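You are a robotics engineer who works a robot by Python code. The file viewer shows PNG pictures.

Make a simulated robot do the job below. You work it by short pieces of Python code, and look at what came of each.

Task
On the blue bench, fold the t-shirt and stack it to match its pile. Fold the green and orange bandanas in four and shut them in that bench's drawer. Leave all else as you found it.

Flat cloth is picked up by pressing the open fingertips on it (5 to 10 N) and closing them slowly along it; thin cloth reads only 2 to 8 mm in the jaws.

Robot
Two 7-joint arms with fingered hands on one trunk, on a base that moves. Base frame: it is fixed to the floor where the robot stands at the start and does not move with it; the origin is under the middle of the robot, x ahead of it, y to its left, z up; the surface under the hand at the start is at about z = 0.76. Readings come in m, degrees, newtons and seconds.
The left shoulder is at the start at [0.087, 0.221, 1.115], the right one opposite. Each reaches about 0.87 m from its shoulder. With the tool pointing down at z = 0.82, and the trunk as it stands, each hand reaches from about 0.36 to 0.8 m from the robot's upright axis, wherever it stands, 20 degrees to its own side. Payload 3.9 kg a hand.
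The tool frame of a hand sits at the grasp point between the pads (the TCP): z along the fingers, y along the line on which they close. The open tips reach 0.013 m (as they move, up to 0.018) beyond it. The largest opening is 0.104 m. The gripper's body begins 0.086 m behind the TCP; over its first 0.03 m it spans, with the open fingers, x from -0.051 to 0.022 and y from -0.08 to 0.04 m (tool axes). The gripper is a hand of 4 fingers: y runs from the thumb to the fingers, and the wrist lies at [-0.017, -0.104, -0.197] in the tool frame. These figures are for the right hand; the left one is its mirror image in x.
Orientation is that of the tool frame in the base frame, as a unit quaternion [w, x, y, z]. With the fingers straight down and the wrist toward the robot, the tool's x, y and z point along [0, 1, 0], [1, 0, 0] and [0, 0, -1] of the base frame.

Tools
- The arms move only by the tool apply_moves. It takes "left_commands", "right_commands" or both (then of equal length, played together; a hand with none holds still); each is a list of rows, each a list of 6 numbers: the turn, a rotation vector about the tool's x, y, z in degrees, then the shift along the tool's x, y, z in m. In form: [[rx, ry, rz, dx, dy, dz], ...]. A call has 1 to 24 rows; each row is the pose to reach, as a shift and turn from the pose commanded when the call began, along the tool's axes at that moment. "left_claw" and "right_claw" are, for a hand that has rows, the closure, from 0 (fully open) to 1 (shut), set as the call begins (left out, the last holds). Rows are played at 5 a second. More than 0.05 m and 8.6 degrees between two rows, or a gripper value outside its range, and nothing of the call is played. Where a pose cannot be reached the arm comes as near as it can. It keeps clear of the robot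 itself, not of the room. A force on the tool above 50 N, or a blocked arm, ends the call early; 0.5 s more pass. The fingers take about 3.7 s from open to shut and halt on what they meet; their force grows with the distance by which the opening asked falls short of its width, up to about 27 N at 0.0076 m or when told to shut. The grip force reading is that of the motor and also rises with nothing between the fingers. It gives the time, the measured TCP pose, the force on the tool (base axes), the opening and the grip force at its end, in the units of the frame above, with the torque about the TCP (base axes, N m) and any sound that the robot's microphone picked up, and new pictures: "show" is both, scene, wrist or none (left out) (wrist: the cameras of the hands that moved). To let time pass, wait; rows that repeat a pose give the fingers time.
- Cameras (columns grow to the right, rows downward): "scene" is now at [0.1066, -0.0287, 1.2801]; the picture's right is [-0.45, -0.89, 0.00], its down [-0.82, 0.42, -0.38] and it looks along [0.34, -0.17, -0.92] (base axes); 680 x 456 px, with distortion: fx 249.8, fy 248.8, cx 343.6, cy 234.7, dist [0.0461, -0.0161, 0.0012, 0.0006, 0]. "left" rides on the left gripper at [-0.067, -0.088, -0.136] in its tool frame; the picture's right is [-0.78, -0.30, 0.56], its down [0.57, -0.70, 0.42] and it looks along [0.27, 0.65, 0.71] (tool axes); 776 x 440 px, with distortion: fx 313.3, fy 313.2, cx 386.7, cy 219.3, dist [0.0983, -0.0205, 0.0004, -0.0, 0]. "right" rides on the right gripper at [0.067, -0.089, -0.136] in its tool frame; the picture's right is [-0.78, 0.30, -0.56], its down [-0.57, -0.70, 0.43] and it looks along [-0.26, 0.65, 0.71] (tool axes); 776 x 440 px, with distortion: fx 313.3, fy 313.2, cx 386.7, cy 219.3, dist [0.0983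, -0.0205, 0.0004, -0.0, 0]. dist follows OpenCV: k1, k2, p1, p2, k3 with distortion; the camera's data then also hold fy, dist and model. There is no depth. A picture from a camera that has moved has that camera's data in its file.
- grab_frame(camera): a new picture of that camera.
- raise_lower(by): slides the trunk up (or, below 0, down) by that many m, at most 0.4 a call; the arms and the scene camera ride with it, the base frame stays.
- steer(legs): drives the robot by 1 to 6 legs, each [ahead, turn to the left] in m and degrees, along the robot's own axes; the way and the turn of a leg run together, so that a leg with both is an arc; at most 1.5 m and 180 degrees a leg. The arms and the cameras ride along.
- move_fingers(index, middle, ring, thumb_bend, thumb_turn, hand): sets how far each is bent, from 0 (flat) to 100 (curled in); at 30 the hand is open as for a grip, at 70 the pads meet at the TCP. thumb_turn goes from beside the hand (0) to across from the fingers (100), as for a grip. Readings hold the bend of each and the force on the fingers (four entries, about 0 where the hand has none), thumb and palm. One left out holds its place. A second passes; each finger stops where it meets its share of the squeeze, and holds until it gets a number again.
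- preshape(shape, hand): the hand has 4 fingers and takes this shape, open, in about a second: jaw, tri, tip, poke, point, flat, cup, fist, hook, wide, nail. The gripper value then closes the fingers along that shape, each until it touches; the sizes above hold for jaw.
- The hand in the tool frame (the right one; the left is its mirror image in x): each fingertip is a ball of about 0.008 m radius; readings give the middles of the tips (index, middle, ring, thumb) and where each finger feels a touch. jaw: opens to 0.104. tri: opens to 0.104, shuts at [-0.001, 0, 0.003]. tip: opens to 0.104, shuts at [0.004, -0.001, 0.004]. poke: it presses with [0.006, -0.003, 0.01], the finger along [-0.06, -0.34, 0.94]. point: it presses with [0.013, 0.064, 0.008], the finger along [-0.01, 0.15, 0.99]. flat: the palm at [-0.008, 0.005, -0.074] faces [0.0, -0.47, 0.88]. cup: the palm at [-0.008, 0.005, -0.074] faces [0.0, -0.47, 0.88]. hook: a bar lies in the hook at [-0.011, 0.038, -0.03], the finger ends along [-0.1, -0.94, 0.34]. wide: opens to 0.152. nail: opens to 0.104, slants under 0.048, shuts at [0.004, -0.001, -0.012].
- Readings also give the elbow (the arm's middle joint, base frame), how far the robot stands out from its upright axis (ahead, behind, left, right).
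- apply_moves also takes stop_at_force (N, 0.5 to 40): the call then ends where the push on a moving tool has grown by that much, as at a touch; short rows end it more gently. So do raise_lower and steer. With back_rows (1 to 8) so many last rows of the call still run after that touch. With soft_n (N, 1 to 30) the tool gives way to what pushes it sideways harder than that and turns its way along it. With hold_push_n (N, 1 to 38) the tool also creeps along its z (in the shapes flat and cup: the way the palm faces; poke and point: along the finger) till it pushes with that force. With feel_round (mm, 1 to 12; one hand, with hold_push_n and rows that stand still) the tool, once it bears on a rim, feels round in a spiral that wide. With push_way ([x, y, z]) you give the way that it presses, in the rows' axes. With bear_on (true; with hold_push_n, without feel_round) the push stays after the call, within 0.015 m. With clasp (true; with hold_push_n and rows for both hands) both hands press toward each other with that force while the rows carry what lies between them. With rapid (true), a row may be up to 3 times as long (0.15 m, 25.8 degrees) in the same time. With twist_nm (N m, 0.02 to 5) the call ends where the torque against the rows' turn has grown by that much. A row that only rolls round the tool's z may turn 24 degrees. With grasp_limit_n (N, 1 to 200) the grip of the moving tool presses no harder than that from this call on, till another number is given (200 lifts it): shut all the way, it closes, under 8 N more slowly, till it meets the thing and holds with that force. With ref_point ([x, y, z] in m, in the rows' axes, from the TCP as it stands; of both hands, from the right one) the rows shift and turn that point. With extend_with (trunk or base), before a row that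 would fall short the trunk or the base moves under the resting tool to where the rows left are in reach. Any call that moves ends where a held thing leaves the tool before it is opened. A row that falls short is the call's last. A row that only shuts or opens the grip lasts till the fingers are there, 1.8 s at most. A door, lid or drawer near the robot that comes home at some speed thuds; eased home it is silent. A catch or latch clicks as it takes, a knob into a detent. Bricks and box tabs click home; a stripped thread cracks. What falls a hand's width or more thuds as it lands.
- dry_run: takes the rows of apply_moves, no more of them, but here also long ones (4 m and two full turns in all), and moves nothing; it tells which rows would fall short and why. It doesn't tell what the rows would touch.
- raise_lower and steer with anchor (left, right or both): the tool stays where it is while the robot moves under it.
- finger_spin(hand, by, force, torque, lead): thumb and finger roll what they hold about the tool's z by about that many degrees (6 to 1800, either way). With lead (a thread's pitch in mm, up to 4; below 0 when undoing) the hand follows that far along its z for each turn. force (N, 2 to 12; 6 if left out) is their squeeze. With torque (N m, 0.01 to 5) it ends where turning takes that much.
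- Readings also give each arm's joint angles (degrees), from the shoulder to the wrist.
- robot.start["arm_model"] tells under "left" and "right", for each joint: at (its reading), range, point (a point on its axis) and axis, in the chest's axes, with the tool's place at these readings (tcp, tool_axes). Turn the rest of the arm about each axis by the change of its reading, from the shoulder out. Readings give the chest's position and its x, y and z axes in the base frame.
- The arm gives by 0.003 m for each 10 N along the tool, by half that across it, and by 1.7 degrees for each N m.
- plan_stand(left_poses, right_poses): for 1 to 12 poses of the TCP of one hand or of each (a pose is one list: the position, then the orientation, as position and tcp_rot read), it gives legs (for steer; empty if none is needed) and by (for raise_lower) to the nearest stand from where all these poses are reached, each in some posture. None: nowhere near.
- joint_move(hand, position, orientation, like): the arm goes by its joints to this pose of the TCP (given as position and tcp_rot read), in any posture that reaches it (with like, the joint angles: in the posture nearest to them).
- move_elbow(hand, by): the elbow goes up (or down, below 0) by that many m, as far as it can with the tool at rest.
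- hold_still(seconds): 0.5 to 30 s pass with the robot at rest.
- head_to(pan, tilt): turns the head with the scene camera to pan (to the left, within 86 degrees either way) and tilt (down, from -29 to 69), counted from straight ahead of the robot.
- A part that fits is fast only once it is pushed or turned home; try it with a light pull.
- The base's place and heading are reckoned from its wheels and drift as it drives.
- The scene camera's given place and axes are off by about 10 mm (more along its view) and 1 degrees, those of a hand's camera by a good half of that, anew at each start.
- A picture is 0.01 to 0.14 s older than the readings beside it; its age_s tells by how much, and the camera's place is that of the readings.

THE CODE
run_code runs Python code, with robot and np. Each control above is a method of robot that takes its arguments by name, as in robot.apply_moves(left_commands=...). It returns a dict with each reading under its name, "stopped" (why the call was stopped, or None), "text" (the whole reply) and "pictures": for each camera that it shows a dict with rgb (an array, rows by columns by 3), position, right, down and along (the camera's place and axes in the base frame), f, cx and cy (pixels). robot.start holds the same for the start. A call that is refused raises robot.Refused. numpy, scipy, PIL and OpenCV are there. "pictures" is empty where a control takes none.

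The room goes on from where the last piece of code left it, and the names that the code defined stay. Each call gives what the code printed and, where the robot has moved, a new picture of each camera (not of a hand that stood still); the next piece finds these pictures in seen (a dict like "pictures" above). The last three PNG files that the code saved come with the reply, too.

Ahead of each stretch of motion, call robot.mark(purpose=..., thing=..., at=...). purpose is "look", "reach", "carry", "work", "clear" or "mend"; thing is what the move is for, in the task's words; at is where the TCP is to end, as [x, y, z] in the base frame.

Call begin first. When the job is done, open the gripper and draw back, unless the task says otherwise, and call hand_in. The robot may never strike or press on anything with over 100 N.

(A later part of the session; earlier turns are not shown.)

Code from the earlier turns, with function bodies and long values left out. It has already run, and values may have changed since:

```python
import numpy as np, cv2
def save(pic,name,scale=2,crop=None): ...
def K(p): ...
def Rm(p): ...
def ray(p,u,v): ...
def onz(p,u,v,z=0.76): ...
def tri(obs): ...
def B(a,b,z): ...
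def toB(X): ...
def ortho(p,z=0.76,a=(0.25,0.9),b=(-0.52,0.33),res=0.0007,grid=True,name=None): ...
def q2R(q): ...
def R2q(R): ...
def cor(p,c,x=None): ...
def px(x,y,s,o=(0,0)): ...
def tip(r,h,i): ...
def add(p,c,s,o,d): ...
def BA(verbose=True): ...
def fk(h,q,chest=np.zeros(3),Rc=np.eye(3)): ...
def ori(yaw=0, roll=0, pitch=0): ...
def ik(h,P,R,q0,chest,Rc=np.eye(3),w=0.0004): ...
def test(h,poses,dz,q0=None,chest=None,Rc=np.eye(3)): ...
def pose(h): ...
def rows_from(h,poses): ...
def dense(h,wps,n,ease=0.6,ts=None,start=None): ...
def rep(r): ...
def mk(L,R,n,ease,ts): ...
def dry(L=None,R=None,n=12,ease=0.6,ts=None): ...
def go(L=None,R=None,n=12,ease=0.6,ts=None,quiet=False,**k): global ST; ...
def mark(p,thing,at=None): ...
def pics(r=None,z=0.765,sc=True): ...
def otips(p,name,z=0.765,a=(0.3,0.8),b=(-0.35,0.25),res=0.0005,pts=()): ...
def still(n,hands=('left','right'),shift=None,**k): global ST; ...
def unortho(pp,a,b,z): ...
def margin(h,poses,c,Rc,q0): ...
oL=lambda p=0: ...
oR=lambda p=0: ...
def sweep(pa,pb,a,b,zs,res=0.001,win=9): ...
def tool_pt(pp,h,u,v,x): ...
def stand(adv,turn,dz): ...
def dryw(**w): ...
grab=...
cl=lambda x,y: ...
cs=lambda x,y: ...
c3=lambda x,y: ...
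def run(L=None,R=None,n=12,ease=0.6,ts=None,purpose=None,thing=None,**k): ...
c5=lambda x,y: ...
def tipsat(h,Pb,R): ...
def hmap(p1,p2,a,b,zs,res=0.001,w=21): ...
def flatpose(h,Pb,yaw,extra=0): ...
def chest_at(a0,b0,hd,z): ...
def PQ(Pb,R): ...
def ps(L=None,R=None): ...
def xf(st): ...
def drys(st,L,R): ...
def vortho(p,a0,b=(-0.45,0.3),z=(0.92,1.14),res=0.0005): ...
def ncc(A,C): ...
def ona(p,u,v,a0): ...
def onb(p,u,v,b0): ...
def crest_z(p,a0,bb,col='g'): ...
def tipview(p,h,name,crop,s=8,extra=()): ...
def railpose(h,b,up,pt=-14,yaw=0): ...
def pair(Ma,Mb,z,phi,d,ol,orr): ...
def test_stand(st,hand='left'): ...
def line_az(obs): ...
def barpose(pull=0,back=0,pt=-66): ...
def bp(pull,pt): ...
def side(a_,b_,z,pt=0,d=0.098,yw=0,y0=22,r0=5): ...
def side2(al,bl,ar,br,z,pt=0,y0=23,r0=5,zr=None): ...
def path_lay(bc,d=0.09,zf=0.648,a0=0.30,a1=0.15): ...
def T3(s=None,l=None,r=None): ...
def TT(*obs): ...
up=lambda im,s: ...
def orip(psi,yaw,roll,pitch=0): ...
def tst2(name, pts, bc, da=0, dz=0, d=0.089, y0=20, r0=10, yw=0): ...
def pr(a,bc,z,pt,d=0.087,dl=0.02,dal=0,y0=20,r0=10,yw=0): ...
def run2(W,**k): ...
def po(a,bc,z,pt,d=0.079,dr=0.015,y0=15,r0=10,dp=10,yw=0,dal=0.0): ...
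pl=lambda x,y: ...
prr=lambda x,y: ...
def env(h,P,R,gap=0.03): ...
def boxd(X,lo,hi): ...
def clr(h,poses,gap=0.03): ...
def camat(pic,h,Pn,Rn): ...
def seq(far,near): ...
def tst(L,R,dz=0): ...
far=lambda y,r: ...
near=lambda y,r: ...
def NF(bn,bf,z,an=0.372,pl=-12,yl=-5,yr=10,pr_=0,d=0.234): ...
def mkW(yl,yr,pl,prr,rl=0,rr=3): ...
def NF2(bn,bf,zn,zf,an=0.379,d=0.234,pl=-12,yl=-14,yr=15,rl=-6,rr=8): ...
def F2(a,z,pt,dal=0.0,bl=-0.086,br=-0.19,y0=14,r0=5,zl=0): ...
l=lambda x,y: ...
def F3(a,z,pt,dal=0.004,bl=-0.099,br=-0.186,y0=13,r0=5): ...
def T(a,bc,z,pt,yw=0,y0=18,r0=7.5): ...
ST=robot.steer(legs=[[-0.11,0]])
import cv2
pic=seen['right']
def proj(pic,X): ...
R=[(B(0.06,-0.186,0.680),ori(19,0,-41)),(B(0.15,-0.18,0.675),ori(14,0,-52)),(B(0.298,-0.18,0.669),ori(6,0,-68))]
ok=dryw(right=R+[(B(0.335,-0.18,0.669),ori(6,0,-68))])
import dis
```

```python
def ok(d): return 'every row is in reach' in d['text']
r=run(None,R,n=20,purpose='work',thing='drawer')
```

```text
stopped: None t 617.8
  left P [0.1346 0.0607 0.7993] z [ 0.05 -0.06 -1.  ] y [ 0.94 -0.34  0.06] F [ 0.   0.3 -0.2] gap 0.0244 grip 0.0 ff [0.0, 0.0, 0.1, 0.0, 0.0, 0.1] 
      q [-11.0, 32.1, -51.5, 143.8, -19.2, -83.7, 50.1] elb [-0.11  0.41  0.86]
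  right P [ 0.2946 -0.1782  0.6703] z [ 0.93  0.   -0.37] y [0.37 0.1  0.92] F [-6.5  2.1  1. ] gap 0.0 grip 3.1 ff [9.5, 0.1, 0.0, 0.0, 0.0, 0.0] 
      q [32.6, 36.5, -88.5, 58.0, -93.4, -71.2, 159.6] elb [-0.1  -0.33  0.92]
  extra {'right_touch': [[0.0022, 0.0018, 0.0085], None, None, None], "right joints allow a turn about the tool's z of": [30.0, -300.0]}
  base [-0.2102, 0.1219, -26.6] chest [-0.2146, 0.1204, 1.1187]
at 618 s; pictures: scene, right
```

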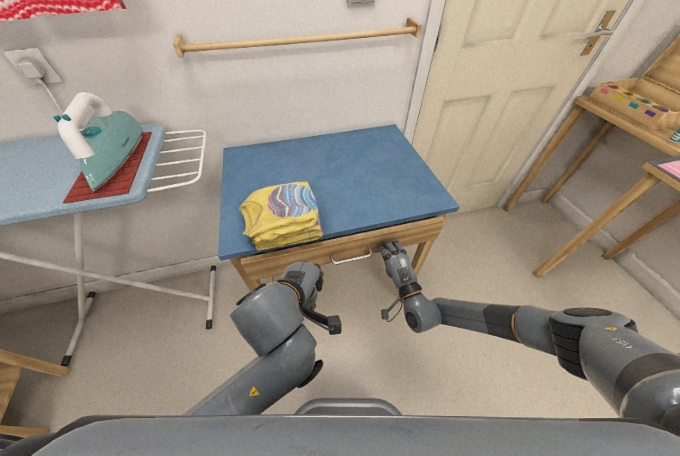

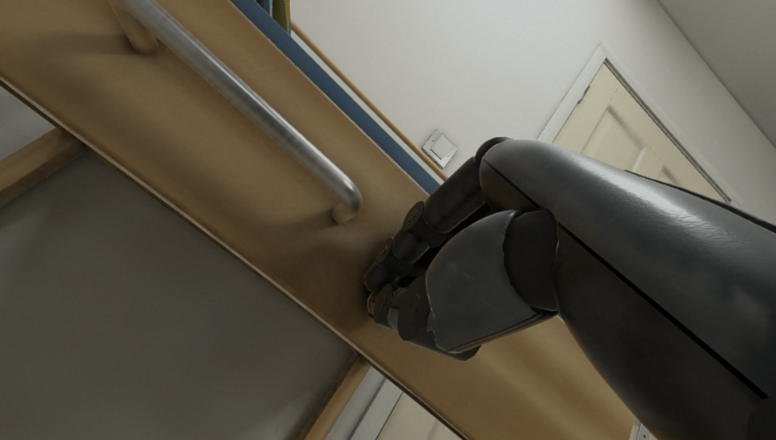

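```python
R=[(B(0.345,-0.18,0.669),ori(6,0,-68))]
r=run(None,R,n=12,ease=0.0,purpose='work',thing='drawer',stop_at_force=10)
print(ST.get('text','')[:1500] if isinstance(ST,dict) else '')
```

```text
stopped: None t 620.6
  left P [0.1333 0.0604 0.7998] z [ 0.05 -0.06 -1.  ] y [ 0.94 -0.34  0.06] F [-0.2  0.4 -0.4] gap 0.0244 grip 0.0 ff [0.1, 0.1, 0.0, 0.1, 0.0, 0.0] 
      q [-11.0, 32.1, -51.5, 143.8, -19.2, -83.7, 50.1] elb [-0.11  0.41  0.86]
  right P [ 0.3409 -0.1798  0.6696] z [ 0.93  0.   -0.37] y [0.37 0.1  0.92] F [-13.6   2.    4. ] gap 0.0 grip 3.0 ff [15.8, 2.4, 0.1, 0.0, 0.1, 0.0] 
      q [36.4, 29.8, -87.9, 46.3, -93.7, -68.1, 165.2] elb [-0.07 -0.3   0.91]
  extra {'right_touch': [[0.0023, 0.0012, 0.009], [-0.0112, 0.002, 0.007], None, None], "right joints allow a turn about the tool's z of": [20.0, -300.0], 'heard': 'thud'}
  base [-0.2103, 0.122, -26.6] chest [-0.2164, 0.1211, 1.1187]
t: 620.6
left_position: [0.1428, 0.0319, 0.7998]
left_tcp_rot: [0.037, 0.873, 0.486, 0.0]
left_wrist_force: [-0.1, 0.4, -0.4]
left_wrist_torque: [-0.06, -0.04, -0.02]
left_finger_gap: 0.0244
left_gripper_force: 0.0
left_shape: jaw
left_bend: [61.0, 61.0, 61.0, 61.0, 100.0]
left_finger forces: [0.1, 0.1, 0.0, 0.1, 0.0, 0.0]
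left_fingertips: [[-0.0088, 0.02, 0.0046], [0.0112, 0.0202, 0.004], [0.0308, 0.0201, 0.0001], [0.0001, -0.0206, 0.0028]]
left_joint angles: [-11.0, 32.1, -51.5, 143.8, -19.2, -83.7, 50.1]
left_elbow: [-0.027, 0.424, 0.863]
right_position: [0.2969, -0.2457, 0.6696]
right_tcp_rot: [0.451, 0.614, 0.555, 0.332]
right_wrist_force: [-12.9, 4.7, 4.0]
right_wrist_torque: [0.09, 0.0, 0.08]
right_finger_gap: 0.0
right_gripper_force: 3.0
right_shape: jaw
right_bend: [72.0, 72.0, 71.0, 68.0, 100.0]
right_finger forces: [15.8, 2.4, 0.1, 0.0, 0.1, 0.0]
right_fingertips: [[0.0066, 0.0014, 0.0031], [-0.0111, 0.0011, 0.0032], [-0.0298, 0.0039, -0.0004], [-0.001, -0.0088, 0.0014]]
right_touch: [[0.0023, 0.0012, 0.009], [-0.0112, 0.002, 0.007], -, -]
right_joint angles: [36.4, 29.8, -87.9, 46.3, -93.7, -68.1, 165.2]
right_elbow: [-0.1332, -0.2831, 0.9111]
right joints allow a turn about the tool's z of: [20.0, -300.0]
trunk travel left (down, up): [-0.571, 0.369]
robot x, y, heading: [-0.2103, 0.122, -26.6]
stands out: [0.64, 0.24, 0.43, 0.39]
chest position: [-0.2164, 0.1211, 1.1187]
chest axes: [[0.8922, -0.4516, 0.0027], [0.4516, 0.8922, 0.0002], [-0.0025, 0.0011, 1.0]]
he
at 621 s; pictures: scene, right
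```

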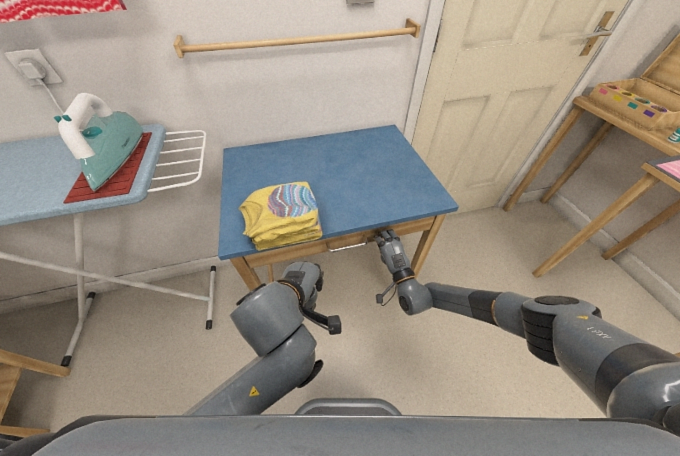

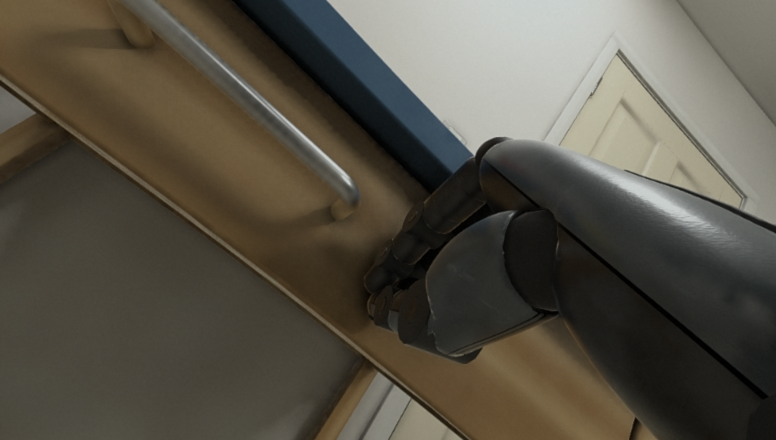

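```python
print(ST['text'][1450:2600])
save(seen['scene'],'z.png',4,(200,160,480,320))
```

```text
.4516, 0.8922, 0.0002], [-0.0025, 0.0011, 1.0]]
head pan, tilt: [-0.1, 52.0]
heard: thud
at 621 s; pictures: z.png
```

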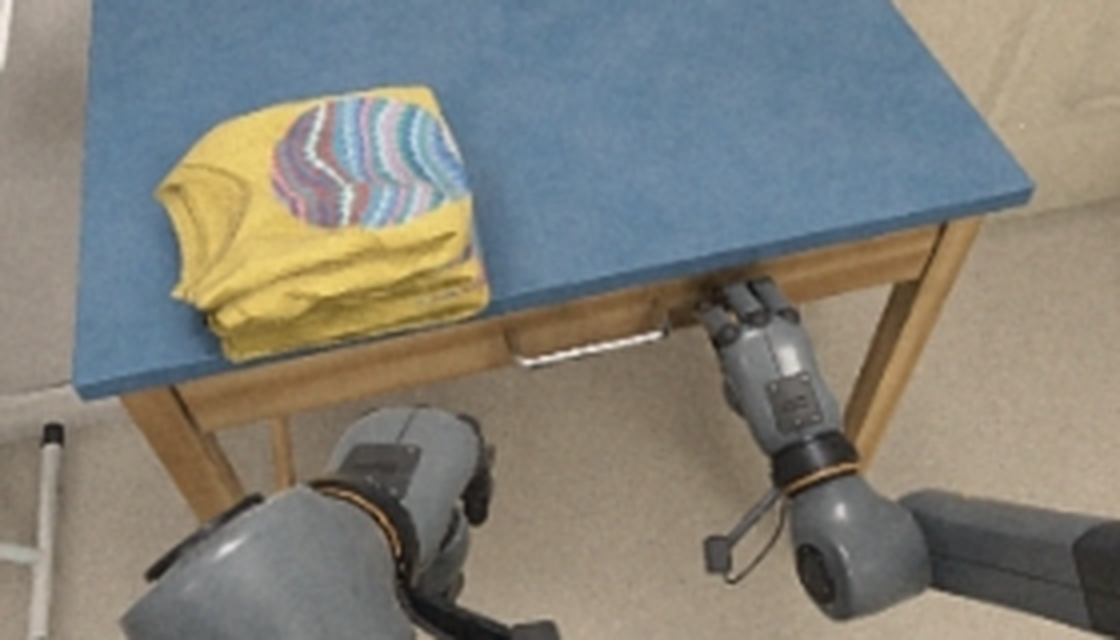

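```python
Pl,Rl=pose('left')
R=[(B(0.27,-0.182,0.672),ori(7,0,-66)),(B(0.19,-0.19,0.71),ori(12,0,-50)),(B(0.14,-0.195,0.78),ori(15,0,-30))]
L=[(Pl,Rl)]*3
r=run(L,R,n=18,ease=0.3,purpose='clear',thing='drawer',left_claw=0.0,right_claw=0.0)
p=grab('scene','left','right')
save(p['scene'],'z.png',4,(200,110,480,300))
save(p['scene'],'full.png',2)
```

```text
stopped: None t 624.8
  left P [0.1351 0.0602 0.7991] z [ 0.05 -0.06 -1.  ] y [ 0.94 -0.34  0.06] F [-0.1  0.1 -0.3] gap 0.1014 grip 0.1 ff [0.0, 0.0, 0.0, 0.1, 0.1, 0.0] 
      q [-10.9, 32.0, -51.4, 143.9, -19.1, -83.9, 50.0] elb [-0.11  0.41  0.86]
  right P [ 0.148  -0.1962  0.7792] z [ 0.5  -0.   -0.87] y [0.84 0.26 0.48] F [ 0.6 -0.2  0. ] gap 0.0938 grip 0.2 ff [0.0, 0.0, 0.0, 0.1, 0.0, 0.0] 
      q [37.2, 87.4, -92.4, 128.2, -57.2, -39.3, 120.2] elb [-0.21 -0.45  1.1 ]
  extra {"left joints allow a turn about the tool's z of": [0.0, -60.0], "right joints allow a turn about the tool's z of": [140.0, -30.0]}
  base [-0.2102, 0.1219, -26.6] chest [-0.2138, 0.1198, 1.1178]
at 625 s; pictures: scene, right, left, z.png, full.png
```

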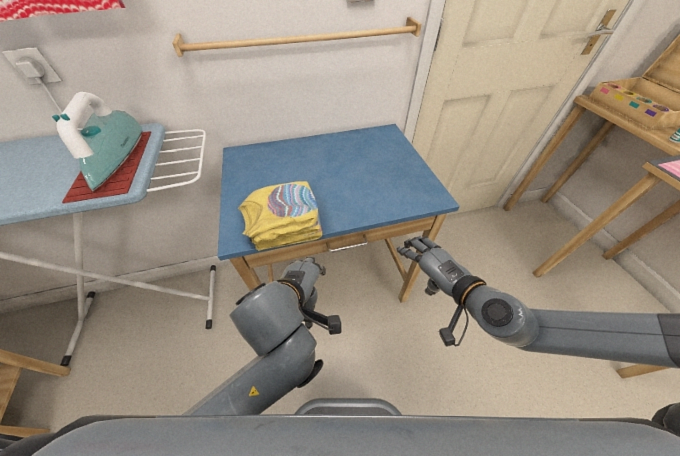

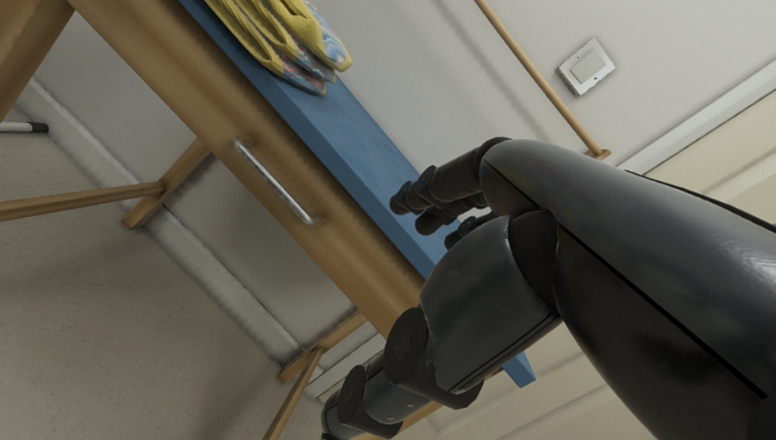

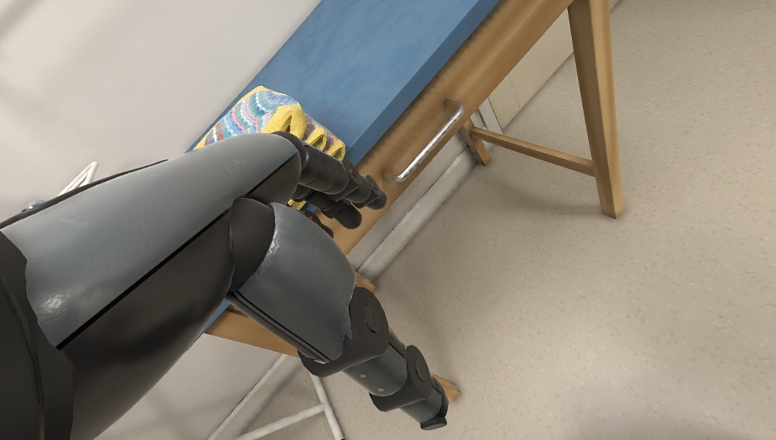

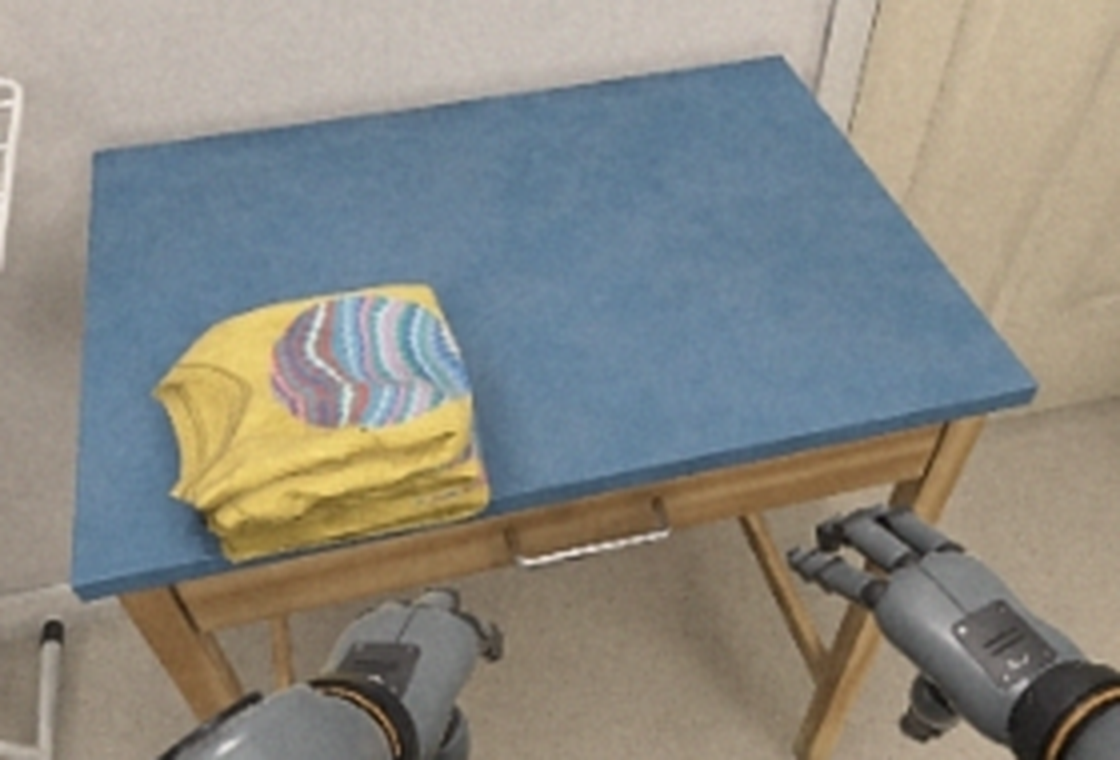

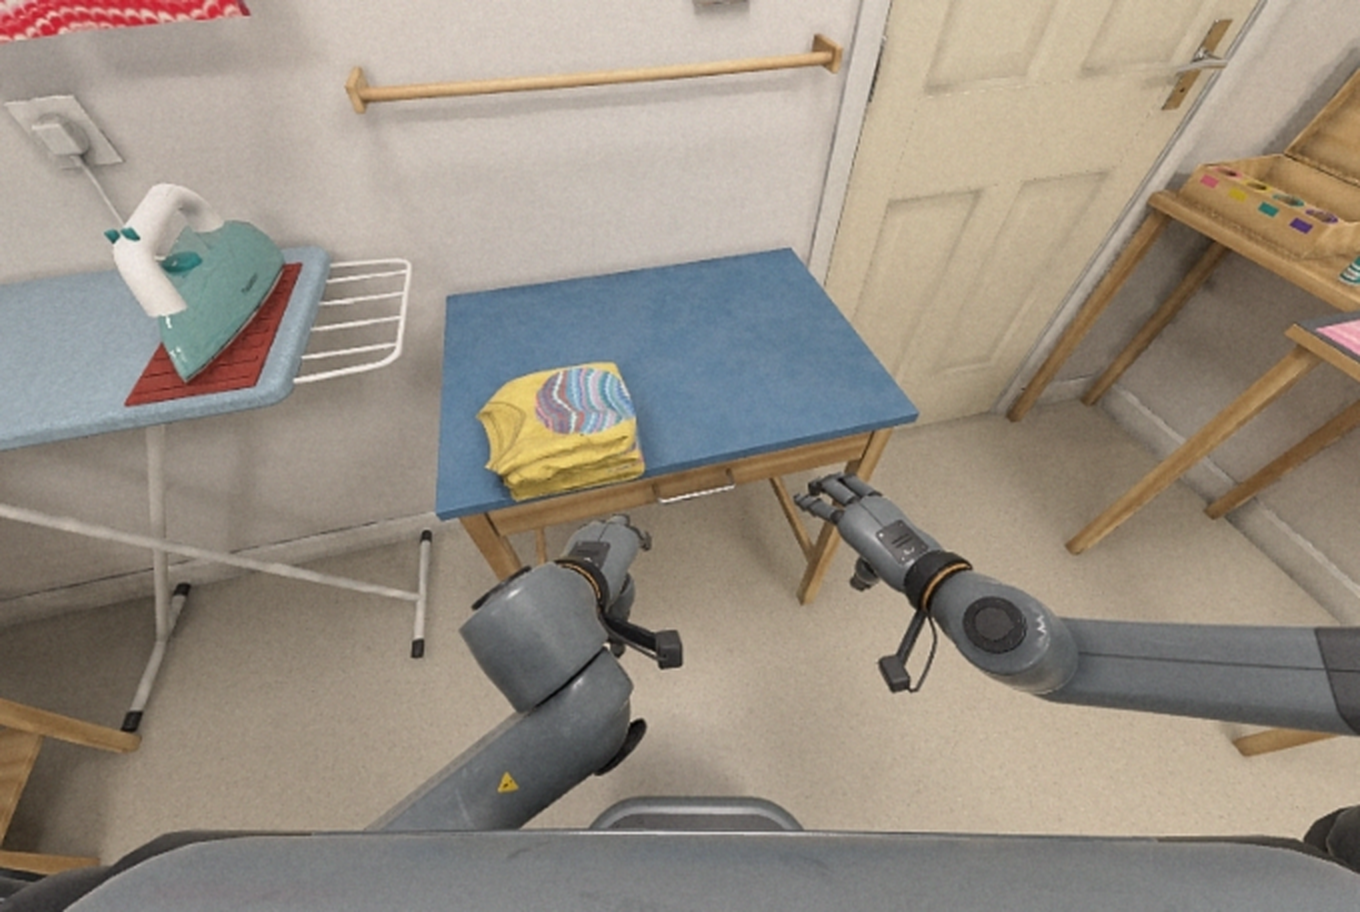

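Request:
hand_in()

```text
Handed in.
```

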